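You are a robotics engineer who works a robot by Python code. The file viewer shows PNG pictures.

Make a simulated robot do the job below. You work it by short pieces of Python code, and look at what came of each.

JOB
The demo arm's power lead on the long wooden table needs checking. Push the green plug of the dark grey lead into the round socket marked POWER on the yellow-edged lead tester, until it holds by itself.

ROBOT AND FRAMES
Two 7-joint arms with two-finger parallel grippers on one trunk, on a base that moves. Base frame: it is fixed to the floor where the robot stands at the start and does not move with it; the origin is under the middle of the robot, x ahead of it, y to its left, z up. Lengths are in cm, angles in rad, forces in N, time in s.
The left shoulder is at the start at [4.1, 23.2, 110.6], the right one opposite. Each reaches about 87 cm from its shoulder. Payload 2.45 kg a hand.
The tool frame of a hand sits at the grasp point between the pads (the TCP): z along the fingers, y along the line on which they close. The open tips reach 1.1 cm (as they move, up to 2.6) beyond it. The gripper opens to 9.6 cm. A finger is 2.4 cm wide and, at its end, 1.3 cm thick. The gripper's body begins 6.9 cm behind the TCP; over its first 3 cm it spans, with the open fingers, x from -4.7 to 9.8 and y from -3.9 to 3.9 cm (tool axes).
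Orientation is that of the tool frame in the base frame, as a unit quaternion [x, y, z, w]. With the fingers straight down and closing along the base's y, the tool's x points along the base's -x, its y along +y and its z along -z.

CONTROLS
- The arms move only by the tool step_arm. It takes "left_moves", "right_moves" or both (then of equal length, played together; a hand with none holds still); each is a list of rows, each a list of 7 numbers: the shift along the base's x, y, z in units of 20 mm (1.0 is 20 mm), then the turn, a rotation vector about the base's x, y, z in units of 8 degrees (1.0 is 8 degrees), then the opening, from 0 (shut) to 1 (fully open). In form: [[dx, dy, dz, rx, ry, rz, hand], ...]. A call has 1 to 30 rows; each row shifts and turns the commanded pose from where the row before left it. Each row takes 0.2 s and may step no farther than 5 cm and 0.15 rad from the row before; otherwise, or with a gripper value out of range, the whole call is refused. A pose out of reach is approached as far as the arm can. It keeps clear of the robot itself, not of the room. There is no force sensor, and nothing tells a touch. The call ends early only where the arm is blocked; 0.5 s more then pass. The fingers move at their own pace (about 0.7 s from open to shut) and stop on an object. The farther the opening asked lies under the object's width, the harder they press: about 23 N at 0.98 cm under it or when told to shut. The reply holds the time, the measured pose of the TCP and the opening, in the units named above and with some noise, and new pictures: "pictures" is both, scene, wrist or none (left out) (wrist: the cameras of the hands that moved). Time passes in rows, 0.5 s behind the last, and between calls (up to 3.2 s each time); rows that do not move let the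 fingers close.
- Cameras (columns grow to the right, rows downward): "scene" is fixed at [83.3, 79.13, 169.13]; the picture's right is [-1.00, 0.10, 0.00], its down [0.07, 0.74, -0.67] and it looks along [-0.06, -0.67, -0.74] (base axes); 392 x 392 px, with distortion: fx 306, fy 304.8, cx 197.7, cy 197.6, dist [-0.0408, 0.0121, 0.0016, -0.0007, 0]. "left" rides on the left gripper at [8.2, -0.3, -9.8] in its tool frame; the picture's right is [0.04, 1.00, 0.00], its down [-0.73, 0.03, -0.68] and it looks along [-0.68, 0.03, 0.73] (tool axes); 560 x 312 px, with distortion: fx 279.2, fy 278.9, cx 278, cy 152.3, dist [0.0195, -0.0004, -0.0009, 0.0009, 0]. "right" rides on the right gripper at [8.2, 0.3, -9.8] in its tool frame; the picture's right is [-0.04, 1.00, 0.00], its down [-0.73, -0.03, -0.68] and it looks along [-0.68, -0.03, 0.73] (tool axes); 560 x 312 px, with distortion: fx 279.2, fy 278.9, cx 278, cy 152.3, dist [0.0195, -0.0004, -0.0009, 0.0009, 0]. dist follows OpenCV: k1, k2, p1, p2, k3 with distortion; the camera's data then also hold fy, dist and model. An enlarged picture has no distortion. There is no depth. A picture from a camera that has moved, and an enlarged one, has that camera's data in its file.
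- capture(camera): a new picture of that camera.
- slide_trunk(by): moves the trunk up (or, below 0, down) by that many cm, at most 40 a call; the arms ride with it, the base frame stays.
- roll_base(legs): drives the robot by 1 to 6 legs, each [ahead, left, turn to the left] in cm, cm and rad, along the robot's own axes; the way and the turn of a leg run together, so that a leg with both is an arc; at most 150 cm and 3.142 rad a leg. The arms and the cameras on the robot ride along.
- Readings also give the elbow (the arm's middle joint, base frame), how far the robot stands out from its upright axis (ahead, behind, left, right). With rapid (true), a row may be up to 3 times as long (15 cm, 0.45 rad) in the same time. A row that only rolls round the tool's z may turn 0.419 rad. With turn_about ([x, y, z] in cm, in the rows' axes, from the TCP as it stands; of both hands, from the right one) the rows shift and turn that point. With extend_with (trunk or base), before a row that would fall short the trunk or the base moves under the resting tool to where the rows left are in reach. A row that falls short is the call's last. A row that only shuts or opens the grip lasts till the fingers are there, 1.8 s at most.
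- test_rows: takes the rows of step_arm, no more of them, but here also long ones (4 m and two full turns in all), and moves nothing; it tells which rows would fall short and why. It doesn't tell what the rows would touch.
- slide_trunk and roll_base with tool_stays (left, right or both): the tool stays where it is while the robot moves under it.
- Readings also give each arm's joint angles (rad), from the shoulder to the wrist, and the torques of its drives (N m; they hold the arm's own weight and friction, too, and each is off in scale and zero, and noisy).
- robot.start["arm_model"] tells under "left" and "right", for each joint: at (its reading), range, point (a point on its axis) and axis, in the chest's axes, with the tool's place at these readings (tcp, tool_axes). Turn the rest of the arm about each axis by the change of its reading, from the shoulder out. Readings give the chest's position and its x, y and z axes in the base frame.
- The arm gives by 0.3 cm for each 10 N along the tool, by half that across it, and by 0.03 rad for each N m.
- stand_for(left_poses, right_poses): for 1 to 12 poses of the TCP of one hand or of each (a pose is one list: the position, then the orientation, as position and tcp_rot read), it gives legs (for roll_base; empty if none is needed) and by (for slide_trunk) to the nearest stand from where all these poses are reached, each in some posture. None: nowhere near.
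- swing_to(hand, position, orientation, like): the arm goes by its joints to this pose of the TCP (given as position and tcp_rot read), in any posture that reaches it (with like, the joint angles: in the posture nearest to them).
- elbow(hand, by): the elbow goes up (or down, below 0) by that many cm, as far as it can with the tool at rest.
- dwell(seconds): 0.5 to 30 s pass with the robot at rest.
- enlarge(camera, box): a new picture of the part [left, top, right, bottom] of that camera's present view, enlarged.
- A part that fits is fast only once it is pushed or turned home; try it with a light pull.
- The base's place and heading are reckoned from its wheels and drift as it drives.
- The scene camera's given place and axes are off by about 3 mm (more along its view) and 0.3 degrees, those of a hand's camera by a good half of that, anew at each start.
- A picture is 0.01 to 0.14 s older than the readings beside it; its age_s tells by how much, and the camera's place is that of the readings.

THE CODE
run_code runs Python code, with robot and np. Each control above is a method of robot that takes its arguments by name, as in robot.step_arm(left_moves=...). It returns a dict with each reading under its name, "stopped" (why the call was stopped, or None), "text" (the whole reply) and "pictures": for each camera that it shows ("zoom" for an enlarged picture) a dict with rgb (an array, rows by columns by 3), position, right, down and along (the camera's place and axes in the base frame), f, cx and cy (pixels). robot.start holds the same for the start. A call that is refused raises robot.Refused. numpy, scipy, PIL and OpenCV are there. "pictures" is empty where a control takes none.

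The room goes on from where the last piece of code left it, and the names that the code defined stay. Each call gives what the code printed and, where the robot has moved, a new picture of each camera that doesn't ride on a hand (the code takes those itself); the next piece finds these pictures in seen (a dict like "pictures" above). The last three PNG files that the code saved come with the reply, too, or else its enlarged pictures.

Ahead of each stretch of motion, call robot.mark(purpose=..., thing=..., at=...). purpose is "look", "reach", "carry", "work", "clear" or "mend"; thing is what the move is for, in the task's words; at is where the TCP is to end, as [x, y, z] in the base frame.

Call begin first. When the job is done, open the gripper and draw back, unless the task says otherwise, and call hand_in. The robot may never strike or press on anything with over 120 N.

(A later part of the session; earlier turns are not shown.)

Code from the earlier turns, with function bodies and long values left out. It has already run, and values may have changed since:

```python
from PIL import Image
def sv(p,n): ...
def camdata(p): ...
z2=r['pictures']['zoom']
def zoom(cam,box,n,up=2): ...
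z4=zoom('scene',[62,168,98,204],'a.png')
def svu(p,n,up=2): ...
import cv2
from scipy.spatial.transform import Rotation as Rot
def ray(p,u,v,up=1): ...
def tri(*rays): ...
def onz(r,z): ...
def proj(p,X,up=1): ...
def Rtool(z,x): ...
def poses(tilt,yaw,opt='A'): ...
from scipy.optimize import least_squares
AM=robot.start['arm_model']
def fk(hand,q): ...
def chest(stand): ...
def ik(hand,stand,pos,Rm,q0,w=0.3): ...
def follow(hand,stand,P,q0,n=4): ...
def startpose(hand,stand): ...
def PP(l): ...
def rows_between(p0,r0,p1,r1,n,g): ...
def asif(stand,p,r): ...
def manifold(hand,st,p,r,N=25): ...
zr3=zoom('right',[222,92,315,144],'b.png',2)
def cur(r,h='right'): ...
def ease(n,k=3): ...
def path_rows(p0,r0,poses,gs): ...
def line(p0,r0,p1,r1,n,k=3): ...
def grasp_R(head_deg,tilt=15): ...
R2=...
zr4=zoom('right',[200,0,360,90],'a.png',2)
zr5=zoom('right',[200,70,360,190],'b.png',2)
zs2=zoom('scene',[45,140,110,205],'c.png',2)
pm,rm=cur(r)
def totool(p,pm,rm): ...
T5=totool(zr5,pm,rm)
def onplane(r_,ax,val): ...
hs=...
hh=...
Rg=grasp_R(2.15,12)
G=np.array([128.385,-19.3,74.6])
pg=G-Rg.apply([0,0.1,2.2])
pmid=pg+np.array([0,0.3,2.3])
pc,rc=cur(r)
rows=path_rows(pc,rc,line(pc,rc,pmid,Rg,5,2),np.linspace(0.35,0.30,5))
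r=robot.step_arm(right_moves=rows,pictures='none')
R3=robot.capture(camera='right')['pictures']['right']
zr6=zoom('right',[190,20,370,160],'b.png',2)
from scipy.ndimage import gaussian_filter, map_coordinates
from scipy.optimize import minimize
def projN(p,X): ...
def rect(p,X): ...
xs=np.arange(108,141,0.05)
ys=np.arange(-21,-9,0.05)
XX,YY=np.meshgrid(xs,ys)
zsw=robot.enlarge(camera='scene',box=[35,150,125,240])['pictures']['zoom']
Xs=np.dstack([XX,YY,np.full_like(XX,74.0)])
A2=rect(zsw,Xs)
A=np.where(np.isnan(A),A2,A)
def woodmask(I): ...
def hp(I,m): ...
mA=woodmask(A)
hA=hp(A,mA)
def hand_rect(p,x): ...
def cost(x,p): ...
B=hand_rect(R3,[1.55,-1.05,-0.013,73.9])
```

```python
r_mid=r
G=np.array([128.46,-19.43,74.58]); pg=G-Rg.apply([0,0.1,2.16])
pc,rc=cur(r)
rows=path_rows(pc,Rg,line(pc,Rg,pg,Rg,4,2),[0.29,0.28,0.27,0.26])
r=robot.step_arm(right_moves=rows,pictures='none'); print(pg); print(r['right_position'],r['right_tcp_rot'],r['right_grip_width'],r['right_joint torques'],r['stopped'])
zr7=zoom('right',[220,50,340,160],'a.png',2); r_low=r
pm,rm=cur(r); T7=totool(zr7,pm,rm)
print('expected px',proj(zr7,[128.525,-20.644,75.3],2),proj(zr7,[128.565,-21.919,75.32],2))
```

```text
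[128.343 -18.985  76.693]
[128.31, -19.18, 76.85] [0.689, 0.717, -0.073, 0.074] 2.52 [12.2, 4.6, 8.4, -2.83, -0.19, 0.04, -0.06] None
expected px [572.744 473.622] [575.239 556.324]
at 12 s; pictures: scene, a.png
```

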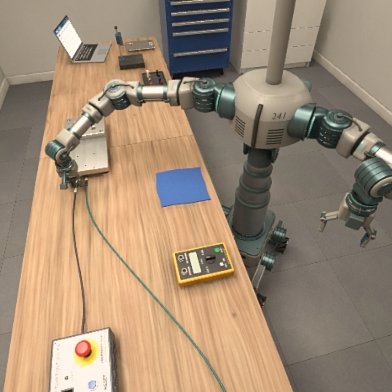

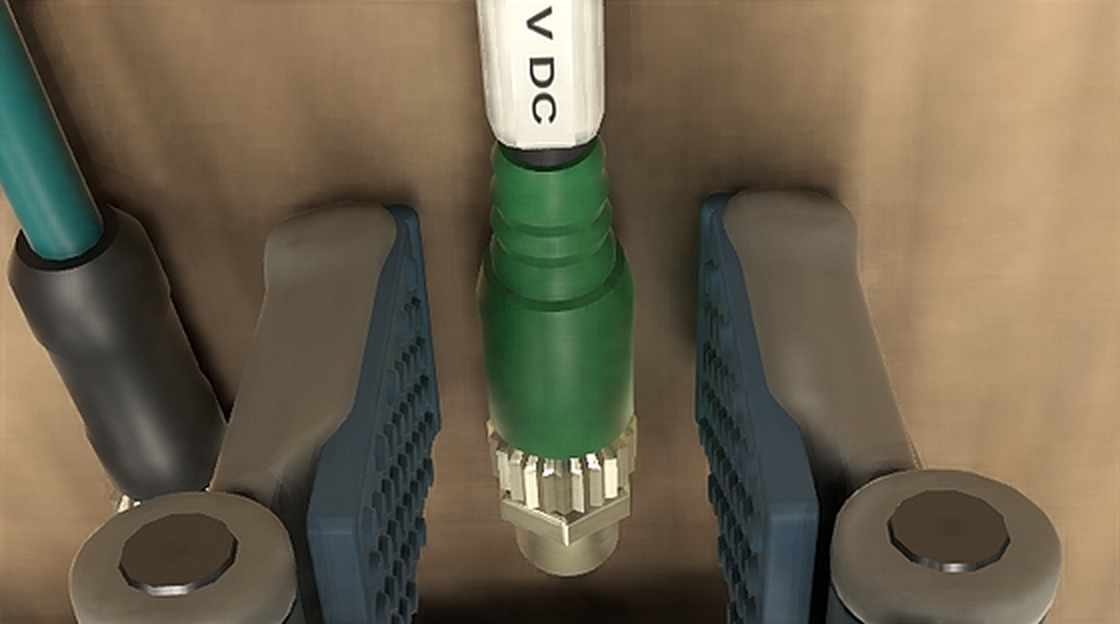

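```python
R4=robot.capture(camera='right')['pictures']['right']; svu(R4,'a.png'); print(camdata(R4))
best=[]
for z in np.arange(73.5,74.3,0.1):
    s=minimize(lambda y:cost([y[0],-1.05,y[1]/100,z],R4),[1.55,-1.0],method='Nelder-Mead',options=dict(xatol=0.01,fatol=1e-3,initial_simplex=[[1.55,-1.0],[1.7,-1.0],[1.55,0.]]))
    best.append((float(round(z,2)),float(round(s.fun,3)),s.x.round(2)))
print(best)
print(camdata(T7))
for n,uv,x in(('Lfar',(441,402),-1.2),('Rfar',(697,400),-1.2),('Lnear',(415,208),1.2),('Rnear',(702,198),1.2)):
    P_=onplane(ray(T7,*uv,2),0,x); print(n,P_,pm+rm.apply(P_))
for n,(a,b) in dict(thickrear=((478,295),(635,292)),gfront=((487,415),(634,412)),nose=((518,540),(617,537))).items():
    A_=onz(ray(zr7,*a,2),74.6);B_=onz(ray(zr7,*b,2),74.6); print(n,(A_+B_)/2,np.linalg.norm(A_-B_))
zs4=zoom('scene',[58,165,98,205],'b.png',2)
```

```text
{'position': array([128.23,  -9.18,  84.66]), 'right': array([1.   , 0.   , 0.008]), 'down': array([-0.006, -0.579,  0.815]), 'along': array([ 0.005, -0.815, -0.579]), 'f': 279.2, 'cx': 278.0, 'cy': 152.3, 'fy': 278.9, 'dist': array([ 0.019, -0.   , -0.001,  0.001,  0.   ]), 'model': 'radial', 'age_s': 0.032}
[(73.5, -0.732, array([1.42, 0.84])), (73.6, -0.837, array([ 1.45, -0.51])), (73.7, -0.87, array([ 1.46, -1.43])), (73.8, -0.818, array([ 1.48, -2.6 ])), (73.9, -0.696, array([ 1.49, -4.06])), (74.0, -0.538, array([ 1.47, -6.24])), (74.1, -0.384, array([ 1.48, -8.6 ])), (74.2, -0.336, array([2.09, 4.6 ]))]
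{'position': array([ 8.164,  0.294, -9.709]), 'right': array([-0.041,  0.999, -0.002]), 'down': array([-0.735, -0.032, -0.678]), 'along': array([-0.677, -0.026,  0.735]), 'f': 793.1, 'cx': 274.3, 'cy': 289.8, 'age_s': 0.032}
Lfar [-1.2   -1.138  3.127] [127.238 -21.045  74.042]
Rfar [-1.2    1.403  3.013] [129.776 -20.92   74.147]
Lnear [ 1.2   -1.137  2.712] [127.142 -18.612  73.952]
Rnear [1.2   1.371 2.697] [129.647 -18.51   73.96 ]
thickrear [128.375 -19.019  74.6  ] 1.3709480346328295
gfront [128.42  -20.595  74.6  ] 1.402763441096209
nose [128.505 -22.581  74.6  ] 1.0461721145736083
at 12 s; pictures: a.png, b.png
```

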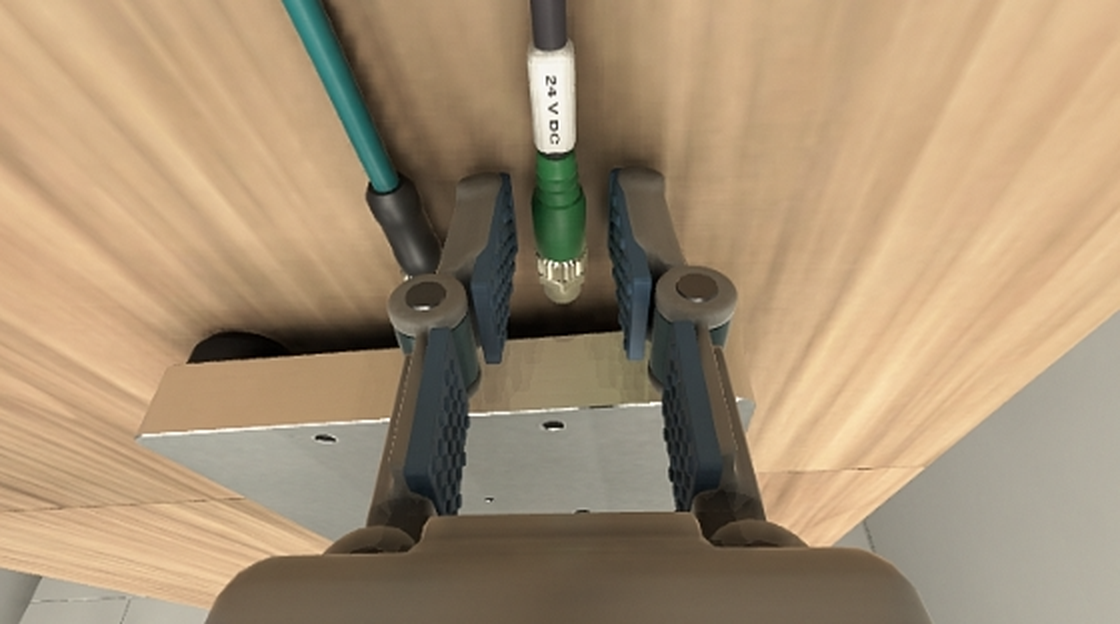

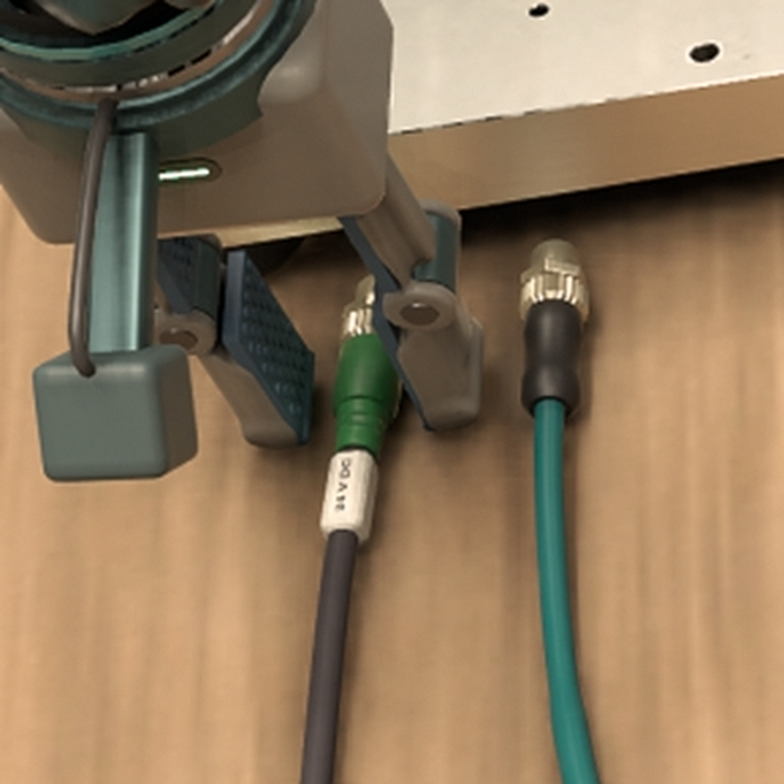

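```python
rows=[[0,0.04,-0.1,0,0,0,0.22],[0,0,0,0,0,0,0.18],[0,0,0,0,0,0,0.0]]
r=robot.step_arm(right_moves=rows,pictures='none'); print(r['right_position'],r['right_tcp_rot'],r['right_grip_width'],r['right_joint torques'],r['stopped'],r['right_joint angles'])
r_grip=r
zr8=zoom('right',[220,50,340,160],'a.png',2); print(camdata(zr8))
R5=robot.capture(camera='right')['pictures']['right']
zs5=zoom('scene',[58,165,98,205],'b.png',2)
best=[]
for z in np.arange(73.5,74.2,0.1):
    s=minimize(lambda y:cost([y[0],-1.05,y[1]/100,z],R5),[1.55,-1.0],method='Nelder-Mead',options=dict(xatol=0.01,fatol=1e-3,initial_simplex=[[1.55,-1.0],[1.7,-1.0],[1.55,0.]]))
    best.append((float(round(z,2)),float(round(s.fun,3)),s.x.round(2)))
print(best)
```

```text
[128.42, -19.07, 76.8] [0.69, 0.716, -0.074, 0.074] 1.49 [10.6, 3.23, 6.94, -2.74, 0.11, -0.34, 0.01] None [1.497, 1.328, -1.801, 1.129, -1.593, 1.34, -0.798]
{'position': array([128.32,  -8.94,  84.66]), 'right': array([ 1.   , -0.   ,  0.008]), 'down': array([-0.007, -0.578,  0.816]), 'along': array([ 0.005, -0.816, -0.578]), 'f': 793.1, 'cx': 274.3, 'cy': 289.8, 'age_s': 0.033}
[(73.5, -0.698, array([1.52, 0.91])), (73.6, -0.823, array([ 1.54, -0.12])), (73.7, -0.878, array([ 1.55, -1.14])), (73.8, -0.847, array([ 1.57, -2.31])), (73.9, -0.737, array([ 1.58, -3.6 ])), (74.0, -0.584, array([ 1.57, -5.48])), (74.1, -0.427, array([ 1.55, -7.65])), (74.2, -0.291, array([ 1.54, -9.81]))]
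at 13 s; pictures: scene, a.png, b.png
```

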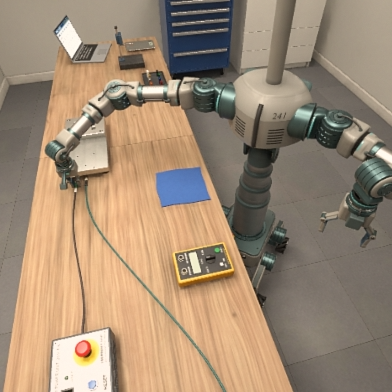

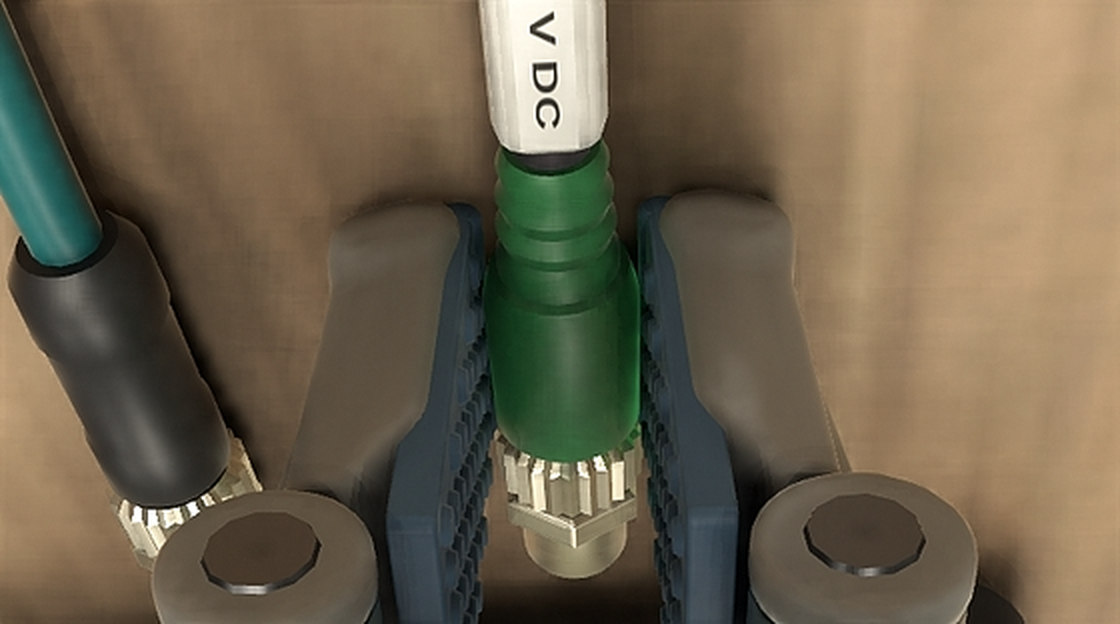

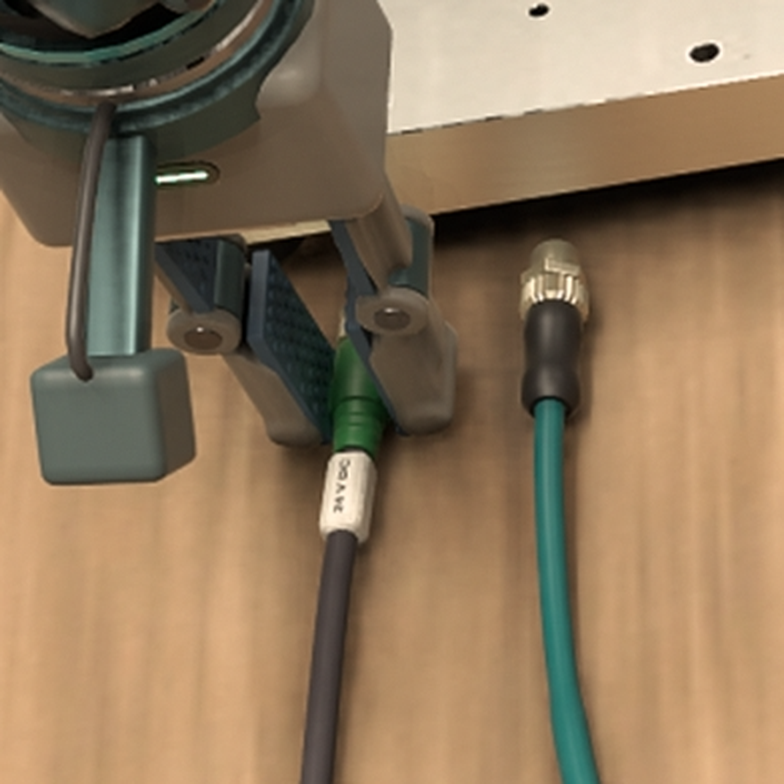

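```python
def chest_r(r): return np.array(r['chest position']),np.array(r['chest axes']).T
def fkw(q,r,hand='right'):
    c,A=chest_r(r); p,R,pts=fk(hand,q); return c+A@p,Rot.from_matrix(A@R),c+pts@A.T
def ikw(pos,Rm,q0,r,elbz=None,hand='right'):
    rg=np.array(AM[hand]['range'])
    def f(q):
        p,R,pts=fkw(q,r,hand)
        return np.r_[p-pos,30*(R*Rm.inv()).as_rotvec(),[0.1*(pts[3][2]-elbz)] if elbz else 0.05*(q-q0)]
    s=least_squares(f,q0,bounds=(rg[:,0],rg[:,1])); return s.x,np.linalg.norm(f(s.x)[:6])
q_now=np.array(r['right_joint angles']); print(fkw(q_now,r)[0])
pm,rm=cur(r)
SOCK=np.array([84.88,29.55,78.95])
a_tool=rm.inv().apply(Rot.from_euler('z',2.15,degrees=True).apply([0,-1,0])); print('axis in tool',a_tool)
tip_tool=rm.inv().apply(np.array([128.62,-22.72,74.45])-pm); print('tip in tool',tip_tool)
def ins_R(yaw): return Rot.from_euler('z',yaw,degrees=True)*Rot.from_euler('x',90,degrees=True)*grasp_R(0,12)
plift=pm+np.array([-3,8,14]); Rl=Rot.from_euler('x',15,degrees=True)*Rg
ql,e=ikw(plift,Rl,q_now,r); print(ql,e)
for yaw in(-15,-5):
  for ez in (94,100):
    Ri=ins_R(yaw); pi=SOCK+[0,0,7]-Ri.apply(tip_tool)
    qi,e=ikw(pi,Ri,np.array([1.1,0.6,-1.5,1.8,-0.3,-0.6,-1.6]),r,elbz=ez); print('yaw',yaw,ez,qi,e)
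    for s in np.linspace(0,1,7):
        p,R,pts=fkw(ql+(qi-ql)*s,r); print('   ',p.round(0),'axis',R.apply(a_tool).round(2),'z',R.apply([0,0,1]).round(2),'elbow',pts[3].round(0))
```

```text
[128.219 -19.558  76.846]
axis in tool [-0.978  0.001  0.208]
tip in tool [-3.086  0.075  3.059]
[ 1.73   1.403 -1.628  1.356 -1.539  1.532 -0.67 ] 5.722575755374382e-05
yaw -15 94 [ 1.021  0.675 -1.406  2.128 -0.292 -1.097 -1.735] 7.382270084216106e-11
    [125. -11.  91.] axis [ 0.04 -0.97 -0.26] z [ 0.01  0.05 -1.  ] elbow [104. -36. 111.]
    [119.   6.  89.] axis [ 0.35 -0.71 -0.61] z [-0.06  0.45 -0.89] elbow [105. -32. 110.]
    [108.  18.  90.] axis [ 0.42 -0.32 -0.85] z [-0.21  0.75 -0.63] elbow [106. -28. 108.]
    [99. 26. 93.] axis [ 0.32  0.01 -0.95] z [-0.28  0.91 -0.3 ] elbow [105. -24. 105.]
    [92. 29. 95.] axis [ 0.19  0.19 -0.96] z [-0.17  0.98 -0.06] elbow [105. -21. 102.]
    [88. 30. 94.] axis [ 0.09  0.18 -0.98] z [ 0.05  1.   -0.02] elbow [103. -18.  98.]
    [84. 27. 90.] axis [ 0. -0. -1.] z [ 0.25  0.94 -0.21] elbow [100. -16.  94.]
yaw -15 100 [ 1.293  0.678 -1.713  2.128 -0.286 -1.162 -1.494] 1.825254050085077e-11
    [125. -11.  91.] axis [ 0.04 -0.97 -0.26] z [ 0.01  0.05 -1.  ] elbow [104. -36. 111.]
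    [119.   6.  90.] axis [ 0.32 -0.72 -0.61] z [-0.04  0.45 -0.89] elbow [105. -32. 110.]
    [109.  18.  91.] axis [ 0.38 -0.36 -0.85] z [-0.19  0.74 -0.64] elbow [106. -28. 109.]
    [99. 26. 93.] axis [ 0.28 -0.05 -0.96] z [-0.25  0.91 -0.34] elbow [106. -24. 107.]
    [93. 30. 95.] axis [ 0.15  0.13 -0.98] z [-0.16  0.98 -0.11] elbow [105. -20. 105.]
    [88. 30. 94.] axis [ 0.05  0.14 -0.99] z [ 0.04  1.   -0.06] elbow [104. -16. 103.]
    [84. 27. 90.] axis [ 0. -0. -1.] z [ 0.25  0.94 -0.21] elbow [102. -13. 100.]
yaw -5 94 [ 0.962  0.759 -1.308  2.114 -0.212 -0.812 -1.842] 4.077980804167373e-14
    [125. -11.  91.] axis [ 0.04 -0.97 -0.26] z [ 0.01  0.05 -1.  ] elbow [104. -36. 111.]
    [118.   4.  89.] axis [ 0.35 -0.72 -0.6 ] z [-0.08  0.42 -0.9 ] elbow [105. -32. 110.]
    [108.  16.  90.] axis [ 0.42 -0.35 -0.84] z [-0.25  0.7  -0.67] elbow [106. -29. 108.]
    [99. 24. 92.] axis [ 0.33 -0.03 -0.94] z [-0.34  0.87 -0.36] elbow [105. -26. 105.]
    [93. 28. 94.] axis [ 0.2   0.15 -0.97] z [-0.27  0.96 -0.12] elbow [105. -23. 102.]
    [88. 29. 93.] axis [ 0.09  0.16 -0.98] z [-0.09  0.99 -0.06] elbow [103. -21.  98.]
    [85. 27. 90.] axis [ 0.  0. -1.] z [ 0.09  0.97 -0.21] elbow [101. -19.  94.]
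yaw -5 100 [ 1.255  0.779 -1.65   2.114 -0.299 -0.87  -1.547] 3.6826952893199516e-14
    [125. -11.  91.] axis [ 0.04 -0.97 -0.26] z [ 0.01  0.05 -1.  ] elbow [104. -36. 111.]
    [119.   4.  89.] axis [ 0.31 -0.75 -0.59] z [-0.06  0.41 -0.91] elbow [105. -32. 110.]
    [110.  16.  90.] axis [ 0.39 -0.41 -0.82] z [-0.2   0.69 -0.69] elbow [106. -29. 109.]
    [100.  23.  92.] axis [ 0.3  -0.12 -0.95] z [-0.29  0.86 -0.42] elbow [106. -26. 107.]
    [93. 27. 94.] axis [ 0.17  0.07 -0.98] z [-0.25  0.95 -0.19] elbow [105. -22. 105.]
    [89. 29. 93.] axis [ 0.07  0.11 -0.99] z [-0.1   0.99 -0.11] elbow [105. -19. 103.]
    [85. 27. 90.] axis [ 0.  0. -1.] z [ 0.09  0.97 -0.21] elbow [103. -17. 100.]
at 13 s; pictures: none, as the robot has not moved
```

```python
from scipy.interpolate import CubicSpline
Ri=ins_R(-12); pi=SOCK+[0,0,5]-Ri.apply(tip_tool)
qi,e=ikw(pi,Ri,np.array([1.1,0.6,-1.5,1.8,-0.3,-0.6,-1.6]),r,elbz=97); print(qi,e)
def RR(yaw,pitch): return Rot.from_euler('z',yaw,degrees=True)*Rot.from_euler('x',pitch,degrees=True)*grasp_R(0,12)
ANCH=np.array([116.6,45.5,76.5])
for pw,yw,pt in(((108,-5,97),-20,30),((104,-2,98),-25,40)):
    Rw=RR(yw,pt); qw,e=ikw(np.array(pw,float),Rw,ql,r,elbz=110); print('W',qw,e)
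    for s in np.linspace(0,1,7):
        p,R,pts=fkw(qw+(qi-qw)*s,r); print('   ',p.round(0),'axis',R.apply(a_tool).round(2),'z',R.apply([0,0,1]).round(2),'elbow',pts[3].round(0),'d',np.linalg.norm(p-ANCH).round(0))
    # rows along that path
    P=[(pm+[0,0.6,2.0],Rg),(pm+[-0.5,2.2,5.5],RR(1,4))]+line(pm+[-0.5,2.2,5.5],RR(1,4),np.array(pw,float),Rw,8,1)+[fkw(qw+(qi-qw)*s,r)[:2] for s in np.linspace(0,1,15)[1:]]
    rows=path_rows(pm,Rg,P,[0]*len(P))
    print(robot.test_rows(right_moves=rows+[[0,0,-3,0,0,0,0]])['text'])
```

```text
[ 1.155  0.708 -1.605  2.093 -0.346 -1.036 -1.562] 3.695608772609472e-14
W [ 2.792  1.617 -2.484  2.128 -1.588  1.475  0.298] 9.495633568509952e-12
    [108.  -5.  97.] axis [-0.3  -0.81 -0.5 ] z [ 0.11  0.29 -0.95] elbow [101. -42. 110.] d 55.0
    [103.   3.  97.] axis [-0.01 -0.73 -0.68] z [-0.09  0.52 -0.85] elbow [103. -39. 114.] d 49.0
    [96. 12. 98.] axis [ 0.11 -0.48 -0.87] z [-0.3   0.69 -0.66] elbow [104. -34. 115.] d 45.0
    [90. 19. 99.] axis [ 0.08 -0.17 -0.98] z [-0.41  0.82 -0.39] elbow [106. -28. 114.] d 44.0
    [86. 24. 99.] axis [ 0.    0.07 -1.  ] z [-0.35  0.93 -0.14] elbow [106. -23. 111.] d 43.0
    [85. 28. 95.] axis [-0.02  0.15 -0.99] z [-0.1   0.99 -0.05] elbow [105. -18. 104.] d 41.0
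    [84. 27. 88.] axis [ 0.  0. -1.] z [ 0.2   0.96 -0.21] elbow [102. -15.  97.] d 39.0
every row is in reach
W [ 2.692  1.619 -2.382  2.317 -1.722  1.347  0.582] 1.886269102622844e-14
    [104.  -2.  98.] axis [-0.32 -0.69 -0.64] z [ 0.2   0.43 -0.88] elbow [101. -42. 110.] d 54.0
    [97.  5. 98.] axis [-0.06 -0.67 -0.74] z [-0.1   0.59 -0.8 ] elbow [103. -39. 114.] d 50.0
    [91. 12. 99.] axis [ 0.04 -0.45 -0.89] z [-0.35  0.71 -0.6 ] elbow [104. -34. 115.] d 48.0
    [ 85.  18. 100.] axis [-0.02 -0.16 -0.99] z [-0.47  0.82 -0.33] elbow [106. -28. 114.] d 48.0
    [ 83.  23. 100.] axis [-0.09  0.09 -0.99] z [-0.38  0.92 -0.09] elbow [106. -23. 110.] d 46.0
    [84. 27. 96.] axis [-0.07  0.18 -0.98] z [-0.12  0.99 -0.03] elbow [105. -18. 104.] d 42.0
    [84. 27. 88.] axis [ 0.  0. -1.] z [ 0.2   0.96 -0.21] elbow [102. -15.  97.] d 39.0
every row is in reach
at 13 s; pictures: scene
```

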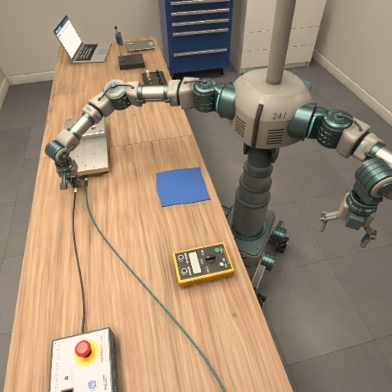

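```python
from scipy.interpolate import PchipInterpolator
pw=np.array([110,-4,96.]); 
key_t=np.array([0,0.12,0.3,0.65,1.0])
key=np.array([np.r_[pm,2.15,0],np.r_[pm+[0,0.8,3.0],2,1],np.r_[pm+[-1.5,3.5,9],0,7],np.r_[119.5,-9.5,93,-8,18],np.r_[pw,-15,30]])
sp=CubicSpline(key_t,key,bc_type='natural')
P=[]
for s in ease(13,3):
    k=sp(s); P.append((k[:3],RR(k[3],k[4])))
rows=path_rows(pm,Rg,P,[0]*len(P)); print(np.array(rows).round(2))
t=robot.test_rows(right_moves=rows); print(t['text'])
if t['text'].startswith('every'):
    robot.mark(purpose='carry',thing='green plug of the dark grey lead',at=list(map(float,pi)))
    r=robot.step_arm(right_moves=rows,pictures='none'); print(r['text'])
    zr9=zoom('right',[220,50,340,160],'a.png',2); R6=robot.capture(camera='right')['pictures']['right']; svu(R6,'b.png')
    zoom('scene',[30,110,260,340],'c.png',2)
```

```text
[[ 0.02  0.08  0.35  0.01  0.    0.    0.  ]
 [ 0.01  0.19  0.75  0.06  0.   -0.01  0.  ]
 [-0.17  0.51  1.39  0.26  0.01 -0.07  0.  ]
 [-0.43  0.73  1.57  0.42  0.01 -0.14  0.  ]
 [-0.67  0.8   1.38  0.41 -0.   -0.21  0.  ]
 [-0.88  0.8   1.09  0.36 -0.01 -0.25  0.  ]
 [-1.03  0.79  0.84  0.34 -0.03 -0.28  0.  ]
 [-1.13  0.77  0.65  0.34 -0.04 -0.28  0.  ]
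 [-1.19  0.74  0.51  0.36 -0.05 -0.25  0.  ]
 [-1.23  0.72  0.41  0.38 -0.07 -0.23  0.  ]
 [-1.25  0.7   0.35  0.39 -0.09 -0.22  0.  ]
 [-0.84  0.46  0.21  0.26 -0.07 -0.14  0.  ]
 [-0.42  0.23  0.1   0.13 -0.03 -0.07  0.  ]]
every row is in reach
time: 16.1
left_position: [42.92, 36.91, 103.35]
left_tcp_rot: [-0.474, 0.881, 0.0, -0.001]
left_grip_width: 9.61
left_joint angles: [1.485, 1.201, -0.93, 2.068, -1.395, 2.012, -2.255]
left_joint torques: [13.3, 2.78, 7.12, -1.1, 0.03, -0.1, -0.09]
left_elbow: [14.9, 30.87, 109.87]
right_position: [109.91, -4.13, 95.96]
right_tcp_rot: [0.783, 0.602, 0.124, -0.095]
right_grip_width: 1.49
right_joint angles: [1.71, 1.585, -1.464, 2.051, -1.55, 1.391, 0.147]
right_joint torques: [8.75, 1.0, 11.47, -2.59, 0.0, -0.81, -0.08]
right_elbow: [101.17, -41.38, 111.21]
right joints allow a turn about the tool's z of: [2.793, -3.142]
trunk travel left (down, up): [-27.5, 29.2]
robot x, y, heading: [49.49, -14.95, 0.981]
stands out: [49.2, 30.2, 62.0, 64.2]
chest position: [51.07, -13.02, 110.99]
chest axes: [[0.5504, 0.8291, -0.0986], [-0.8331, 0.5531, 0.0006], [0.055, 0.0818, 0.9951]]
at 16 s; pictures: scene, a.png, b.png, c.png
```

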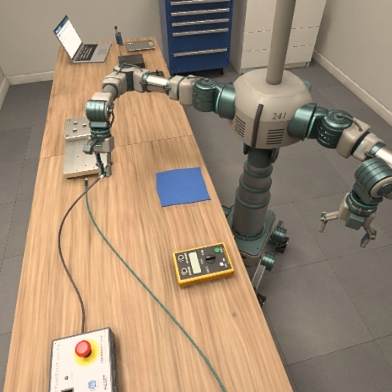

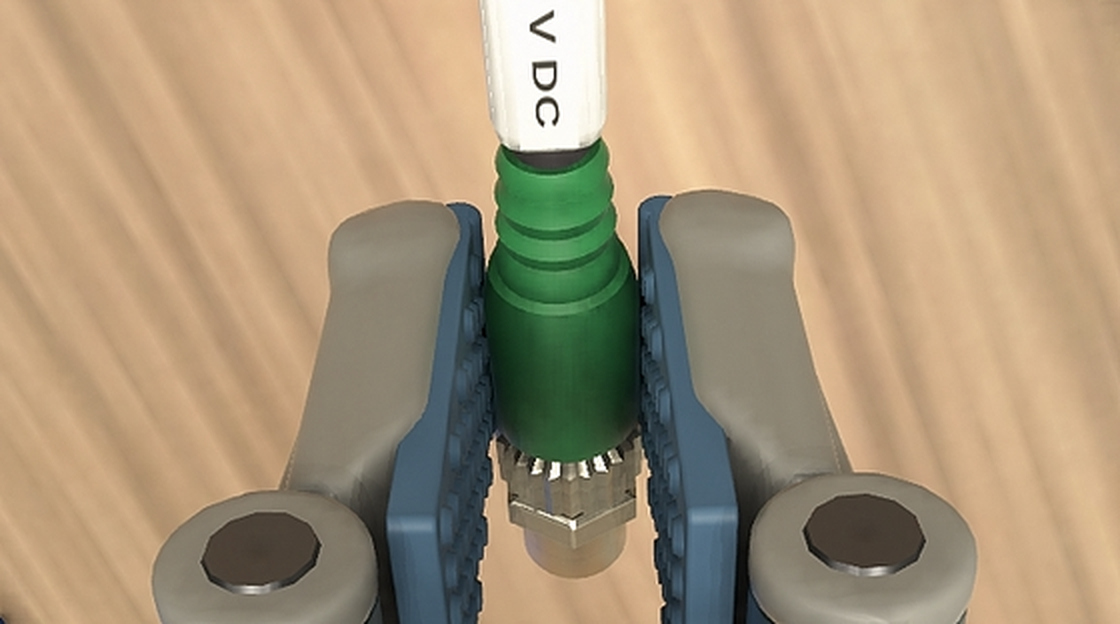

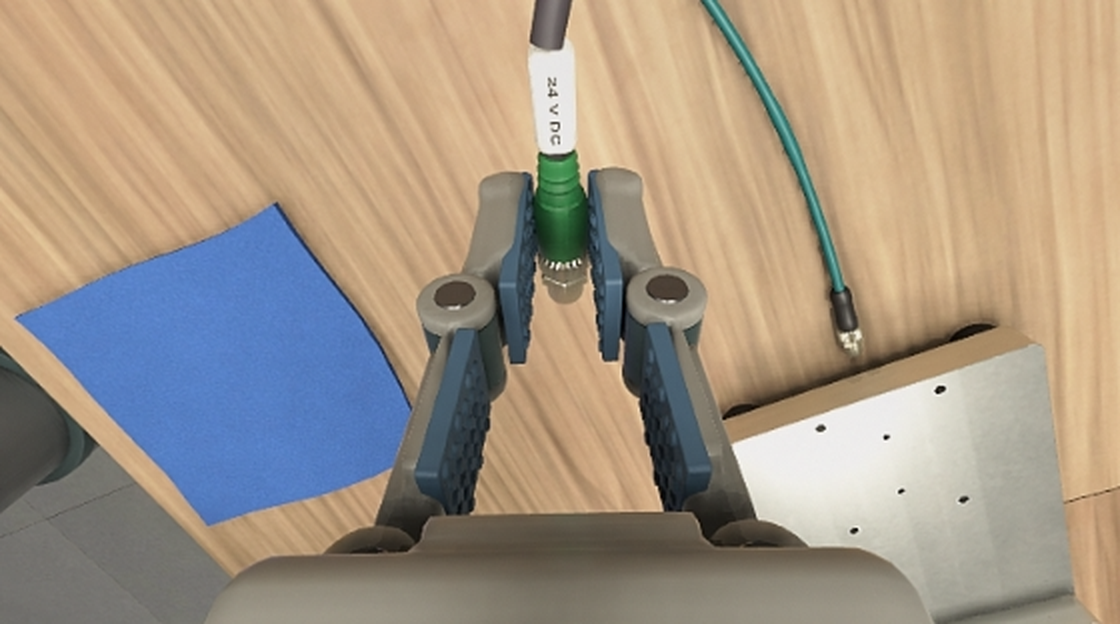

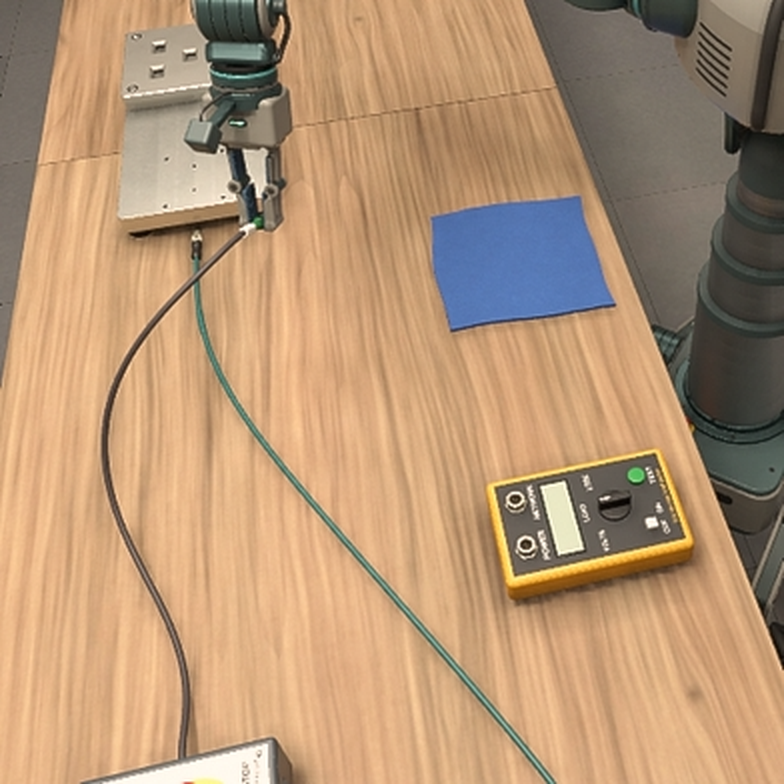

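```python
qw=np.array(r['right_joint angles'])
Ri=ins_R(-10); pi=SOCK+[0,0,5]-Ri.apply(tip_tool)
qi,e=ikw(pi,Ri,np.array([1.1,0.6,-1.5,1.8,-0.3,-0.6,-1.6]),r,elbz=98); print(qi,e,pi,Ri.as_quat())
for s in np.linspace(0,1,11):
    p,R,pts=fkw(qw+(qi-qw)*s,r); print('   ',p.round(0),'axis',R.apply(a_tool).round(2),'z',R.apply([0,0,1]).round(2),'elbow',pts[3].round(0),'d',np.linalg.norm(p-ANCH).round(0))
P=[fkw(qw+(qi-qw)*s,r)[:2] for s in ease(18,3)]
pc,rc=cur(r); rows=path_rows(pc,rc,P,[0]*len(P))
print(robot.test_rows(right_moves=rows+[[0,0,-3,0,0,0,0]])['text'])
print(robot.test_rows(right_moves=rows+[[0,0,-3,0,0,0,0]]+[[0,0,0,0,0,-1,0]]*3)['text'])
```

```text
[ 1.193  0.725 -1.646  2.092 -0.35  -0.992 -1.531] 7.61624008031427e-13 [84.398 27.248 87.604] [ 0.595  0.5    0.482 -0.405]
    [110.  -5.  96.] axis [-0.22 -0.83 -0.5 ] z [ 0.08  0.3  -0.95] elbow [102. -42. 111.] d 54.0
    [105.   2.  95.] axis [-0.06 -0.76 -0.64] z [-0.08  0.47 -0.88] elbow [103. -39. 111.] d 48.0
    [100.   8.  95.] axis [ 0.02 -0.62 -0.78] z [-0.24  0.61 -0.75] elbow [104. -36. 110.] d 45.0
    [95. 13. 96.] axis [ 0.02 -0.44 -0.9 ] z [-0.37  0.71 -0.59] elbow [105. -33. 110.] d 43.0
    [91. 17. 97.] axis [-0.02 -0.26 -0.97] z [-0.45  0.79 -0.42] elbow [105. -31. 109.] d 43.0
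    [89. 20. 98.] axis [-0.08 -0.09 -0.99] z [-0.45  0.86 -0.25] elbow [106. -28. 107.] d 43.0
    [87. 23. 98.] axis [-0.13  0.04 -0.99] z [-0.39  0.91 -0.12] elbow [106. -25. 106.] d 43.0
    [86. 26. 97.] axis [-0.14  0.13 -0.98] z [-0.28  0.96 -0.04] elbow [105. -23. 104.] d 42.0
    [86. 27. 95.] axis [-0.12  0.16 -0.98] z [-0.13  0.99 -0.03] elbow [104. -20. 102.] d 41.0
    [85. 28. 92.] axis [-0.07  0.12 -0.99] z [ 0.02  1.   -0.09] elbow [103. -18. 100.] d 39.0
    [84. 27. 88.] axis [ 0.  0. -1.] z [ 0.17  0.96 -0.21] elbow [102. -16.  98.] d 39.0
every row is in reach
every row is in reach
at 16 s; pictures: scene
```

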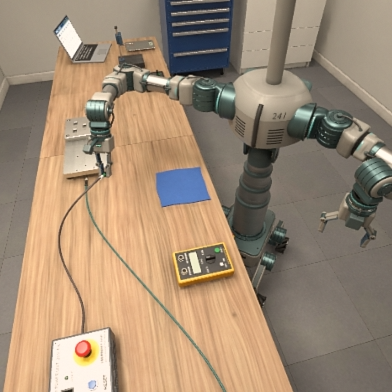

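```python
robot.mark(purpose='carry',thing='green plug of the dark grey lead',at=list(map(float,pi)))
r=robot.step_arm(right_moves=rows,pictures='none'); print(r['text']); r_a=r
R7=robot.capture(camera='right')['pictures']['right']; svu(R7,'a.png')
zr10=zoom('right',[220,50,340,160],'b.png',2); print(camdata(zr10))
zoom('scene',[30,130,260,360],'c.png',2)
```

```text
Traceback (most recent call last):
  File "code25", line 3, in <module>
    r=robot.step_arm(right_moves=rows,pictures='none'); print(r['text']); r_a=r
Refused: row 3 steps farther than a row can; nothing moved
at 16 s; pictures: scene
```

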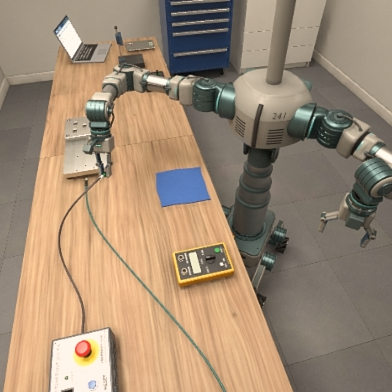

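```python
pc,rc=cur(r)
ss=np.linspace(0,1,201); F=[fkw(qw+(qi-qw)*s,r)[:2] for s in ss]
off=pc-F[0][0]; roff=(rc*F[0][1].inv()).as_rotvec()
F=[(p+off*(1-s),Rot.from_rotvec(roff*(1-s))*R) for (p,R),s in zip(F,ss)]
ds=[max(np.linalg.norm(b[0]-a[0])/5,(b[1]*a[1].inv()).magnitude()/0.15) for a,b in zip(F[:-1],F[1:])]
cs=np.r_[0,np.cumsum(ds)]; print(cs[-1])
P=[F[int(np.argmin(abs(cs/cs[-1]-s)))] for s in ease(20,3)]
rows=path_rows(pc,rc,P,[0]*len(P)); A_=np.array(rows); print(np.linalg.norm(A_[:,:3],axis=1).max()*2,np.linalg.norm(A_[:,3:6],axis=1).max()*np.radians(8))
t=robot.test_rows(right_moves=rows+[[0,0,-3,0,0,0,0]]+[[0,0,0,0,0,-1,0]]*3); print(t['text'])
if t['text'].startswith('every'):
    robot.mark(purpose='carry',thing='green plug of the dark grey lead',at=list(map(float,pi)))
    r=robot.step_arm(right_moves=rows,pictures='none'); print(r['text']); r_a=r
    R7=robot.capture(camera='right')['pictures']['right']; svu(R7,'a.png')
    zr10=zoom('right',[220,50,340,160],'b.png',2); print(camdata(zr10))
    zoom('scene',[30,130,260,360],'c.png',2)
```

```text
13.846263076290558
3.372213875594371 0.12471183172429884
every row is in reach
time: 20.6
left_position: [42.92, 36.93, 103.23]
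left_tcp_rot: [-0.474, 0.881, -0.001, 0.0]
left_grip_width: 9.61
left_joint angles: [1.489, 1.203, -0.929, 2.072, -1.391, 2.016, -2.251]
left_joint torques: [13.61, 1.87, 7.4, -0.97, 0.02, -0.09, -0.04]
left_elbow: [14.9, 30.87, 109.87]
right_position: [84.15, 27.39, 87.36]
right_tcp_rot: [0.596, 0.498, 0.481, -0.407]
right_grip_width: 1.49
right_joint angles: [1.525, 0.663, -2.039, 2.112, -0.377, -1.105, -1.213]
right_joint torques: [16.95, 2.13, 10.6, -0.39, -1.2, -0.94, -0.12]
right_elbow: [102.86, -11.49, 105.5]
right joints allow a turn about the tool's z of: [6.283, -2.269]
trunk travel left (down, up): [-27.8, 28.9]
robot x, y, heading: [49.49, -14.95, 0.981]
stands out: [57.6, 30.3, 62.2, 49.6]
chest position: [50.96, -12.77, 110.98]
chest axes: [[0.5504, 0.8288, -0.1003], [-0.8331, 0.5531, -0.0013], [0.0544, 0.0843, 0.995]]
{'position': array([83.3 , 19.58, 97.42]), 'right': array([ 0.982, -0.182, -0.044]), 'down': array([-0.174, -0.797, -0.579]), 'along': array([ 0.07 ,  0.576, -0.814]), 'f': 793.1, 'cx': 274.3, 'cy': 289.8, 'age_s': 0.025}
at 21 s; pictures: scene, a.png, b.png, c.png
```

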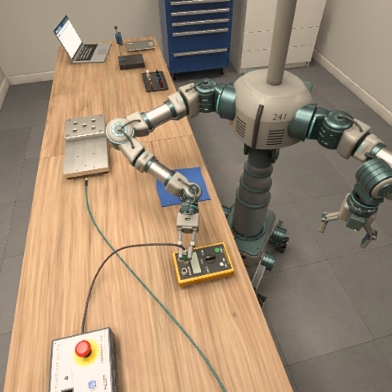

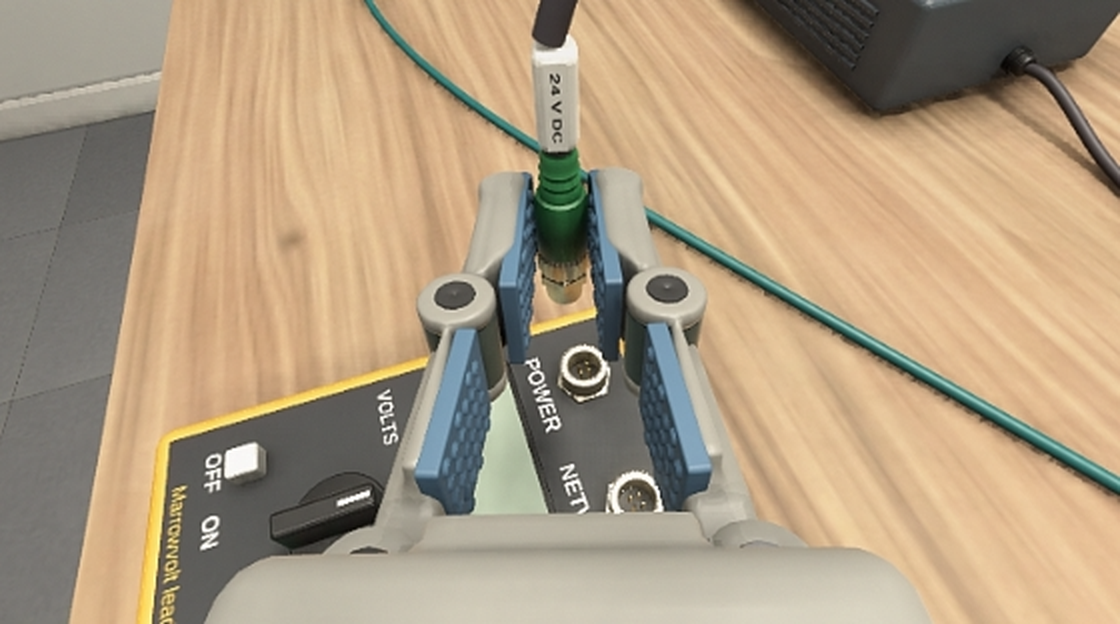

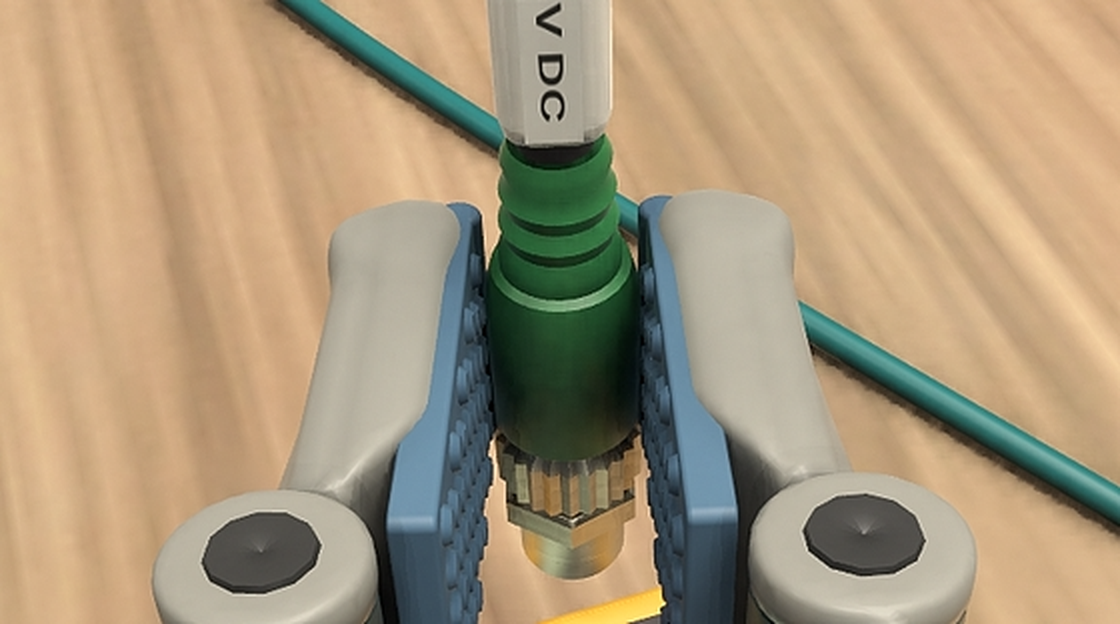

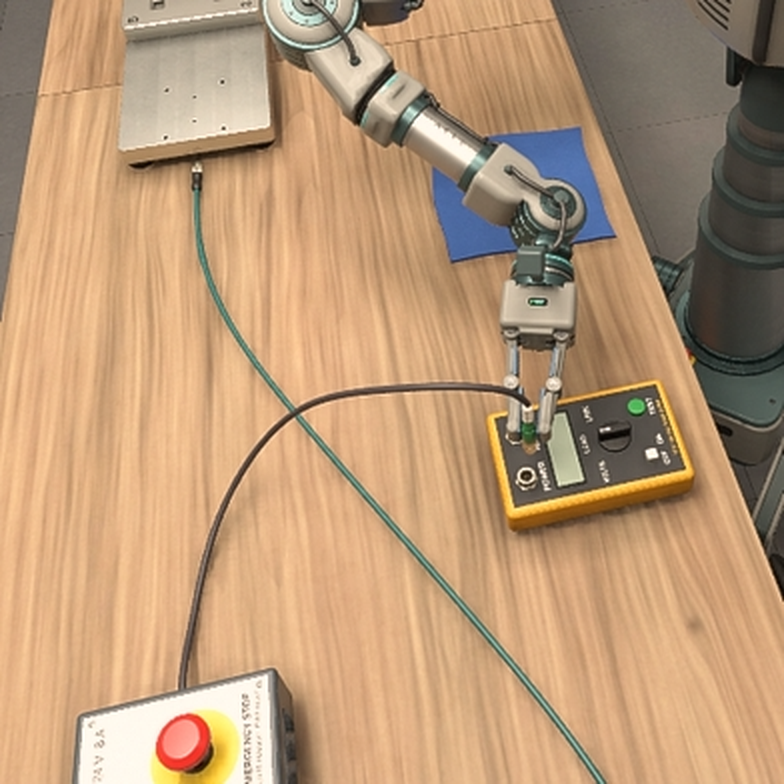

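```python
zrA=zoom('right',[222,128,346,208],'a.png',2)
zsA=zoom('scene',[168,246,202,280],'b.png',2)
zlA=zoom('left',[0,80,93,170],'c.png',2)
print(camdata(zrA),camdata(zsA),camdata(zlA))
```

```text
{'position': array([83.3 , 19.58, 97.42]), 'right': array([ 0.982, -0.182, -0.044]), 'down': array([-0.174, -0.797, -0.579]), 'along': array([ 0.07 ,  0.576, -0.814]), 'f': 1087.6, 'cx': 256.7, 'cy': 94.6, 'age_s': 0.025} {'position': array([ 83.3 ,  79.13, 169.13]), 'right': array([-0.996,  0.095,  0.   ]), 'down': array([ 0.07 ,  0.739, -0.67 ]), 'along': array([-0.064, -0.667, -0.743]), 'f': 3502.9, 'cx': 341.5, 'cy': -556.6, 'age_s': 0.043} {'position': array([ 38.76,  29.88, 112.99]), 'right': array([-0.855,  0.519, -0.002]), 'down': array([0.381, 0.629, 0.677]), 'along': array([ 0.353,  0.578, -0.736]), 'f': 974.7, 'cx': 1008.7, 'cy': 249.8, 'age_s': 0.032}
at 21 s; pictures: a.png, b.png, c.png
```

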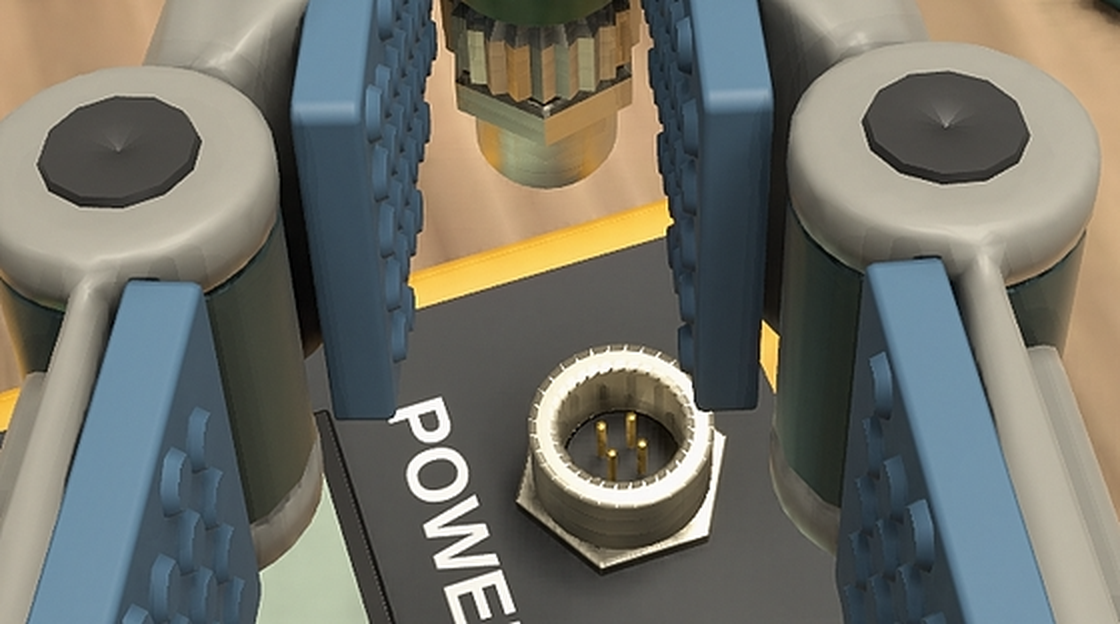

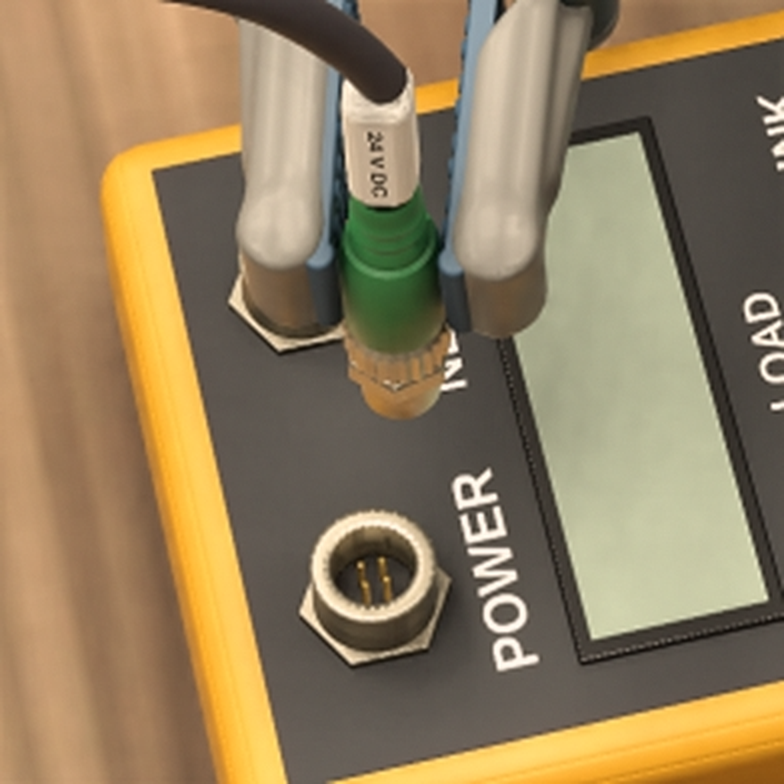

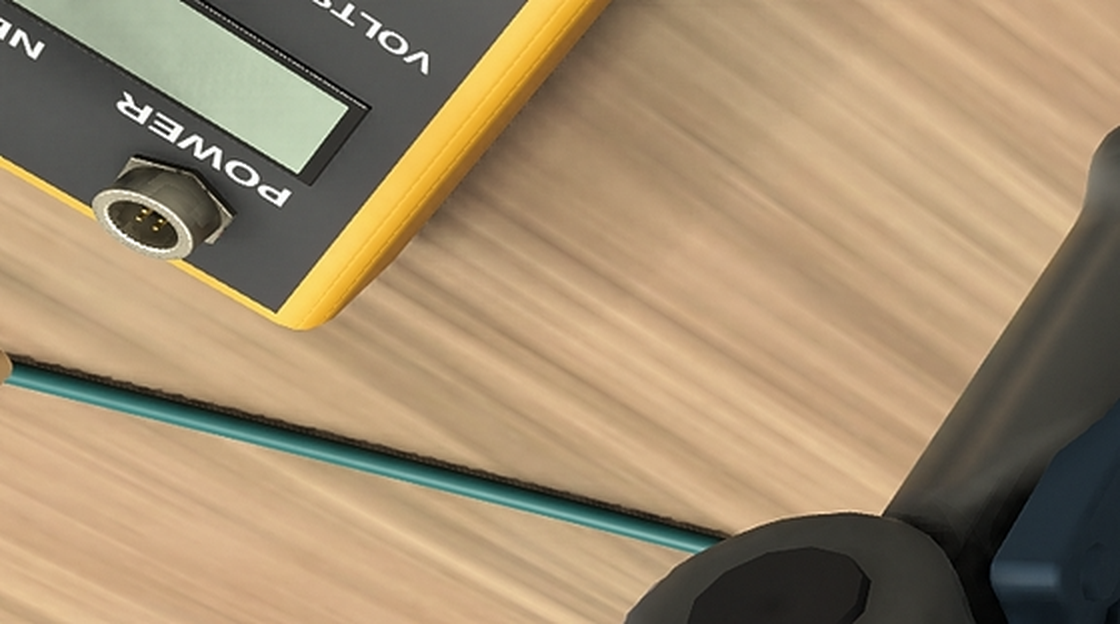

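```python
print('sock by R+L',tri(ray(zrA,621,427,2),ray(zlA,143,223,2)))
print('sock R+R',tri(ray(zrA,621,427,2),ray(zr3,544,488,2)))
print('sock on z',onz(ray(zrA,621,427,2),78.95))
for z_,a,b in((zrA,(528,427),(714,427)),(zr3,(486,488),(602,488)),(zsA,(311,566),(437,566))):
    print('dia',np.linalg.norm(onz(ray(z_,*a,2),78.95)-onz(ray(z_,*b,2),78.95)))
print('inner',np.linalg.norm(onz(ray(zrA,553,427,2),78.95)-onz(ray(zrA,690,427,2),78.95)))
def relcam(p,uv,S,dist=None,rot=0.0,up=2):
    # camera shifted so that the socket centre S is on the observed ray (and turned by rot about z)
    q=dict(p); o,d=ray(p,*uv,up); X=onz((o,d),S[2]) if dist is None else o+d*dist
    Rz=Rot.from_euler('z',rot)
    q['position']=S+Rz.apply(p['position']-X)
    for k in('right','down','along'): q[k]=Rz.apply(p[k])
    return q
S=onz(ray(zrA,621,427,2),78.9)
cs_=relcam(zsA,(374,566.5),S,rot=-0.012)
print('S',S)
tip,e=tri(ray(zrA,548,131,2),ray(cs_,400,385,2)); print('tip',tip,e,tip-S)
pm,rm=cur(r); print('tip by model',pm+rm.apply(tip_tool), 'axis',rm.apply(a_tool))
rear,e=tri(ray(zr10,562,262,2),ray(cs_,390,243,2)); print('thick rear',rear,e)
rear2,e=tri(ray(zr10,556,143,2),ray(cs_,384,193,2)); print('rear',rear2,e)
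print('tip dia',np.linalg.norm(onz(ray(zrA,476,131,2),tip[2])-onz(ray(zrA,619,131,2),tip[2])))
# overlay
def circ(c,rad,n=np.array([0,0,1.]),N=72):
    n=n/np.linalg.norm(n); u=np.cross(n,[1,0,0]);u/=np.linalg.norm(u);v=np.cross(n,u); t=np.linspace(0,2*np.pi,N)
    return c+rad*(np.outer(np.cos(t),u)+np.outer(np.sin(t),v))
def overlay(p,curves,n,up=2,crop=None):
    im=np.array(Image.fromarray(p['rgb']).resize((p['rgb'].shape[1]*up,p['rgb'].shape[0]*up),Image.LANCZOS))
    for C,col in curves:
        u,v=projN(p,C); pts=np.c_[(u+0.5)*up-0.5,(v+0.5)*up-0.5]
        for x,y in pts: cv2.circle(im,(int(round(x*16)),int(round(y*16))),12,col,-1,cv2.LINE_AA,4)
    if crop: im=im[crop[1]:crop[3],crop[0]:crop[2]]
    Image.fromarray(im).save(n)
ax=np.array([0,0,1.])
def model(tip,ax): return [(circ(tip,0.525,ax),(255,0,0)),(circ(tip+ax*2.1,0.69,ax),(255,0,255)),(circ(tip+ax*3.9,0.65,ax),(255,0,255)),(circ(tip+ax*5.25,0.45,ax),(255,0,255))]
M=model(tip,ax)+[(circ(S,0.9),(0,0,255)),(circ(S,0.65),(0,0,255))]
overlay(zrA,M,'a.png'); overlay(cs_,M,'b.png'); overlay(zr10,M,'c.png')
```

```text
sock by R+L (array([85.333, 29.606, 78.625]), [0.224, 0.224])
sock R+R (array([85.512, 30.292, 77.842]), [0.019, 0.019])
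sock on z [85.389 29.665 78.95 ]
dia 1.7934170548625836
dia 1.8458802183805332
dia 1.7961710835585127
inner 1.3209242562574193
S [85.395 29.693 78.9  ]
tip [84.852 29.681 83.844] [0.02, 0.02] [-0.542 -0.012  4.944]
tip by model [84.61  29.702 83.71 ] axis [-0.005  0.003 -1.   ]
thick rear [84.883 29.778 87.719] [0.014, 0.014]
rear [84.905 29.795 89.002] [0.033, 0.033]
tip dia 1.1173326094110878
at 21 s; pictures: a.png, b.png, c.png
```

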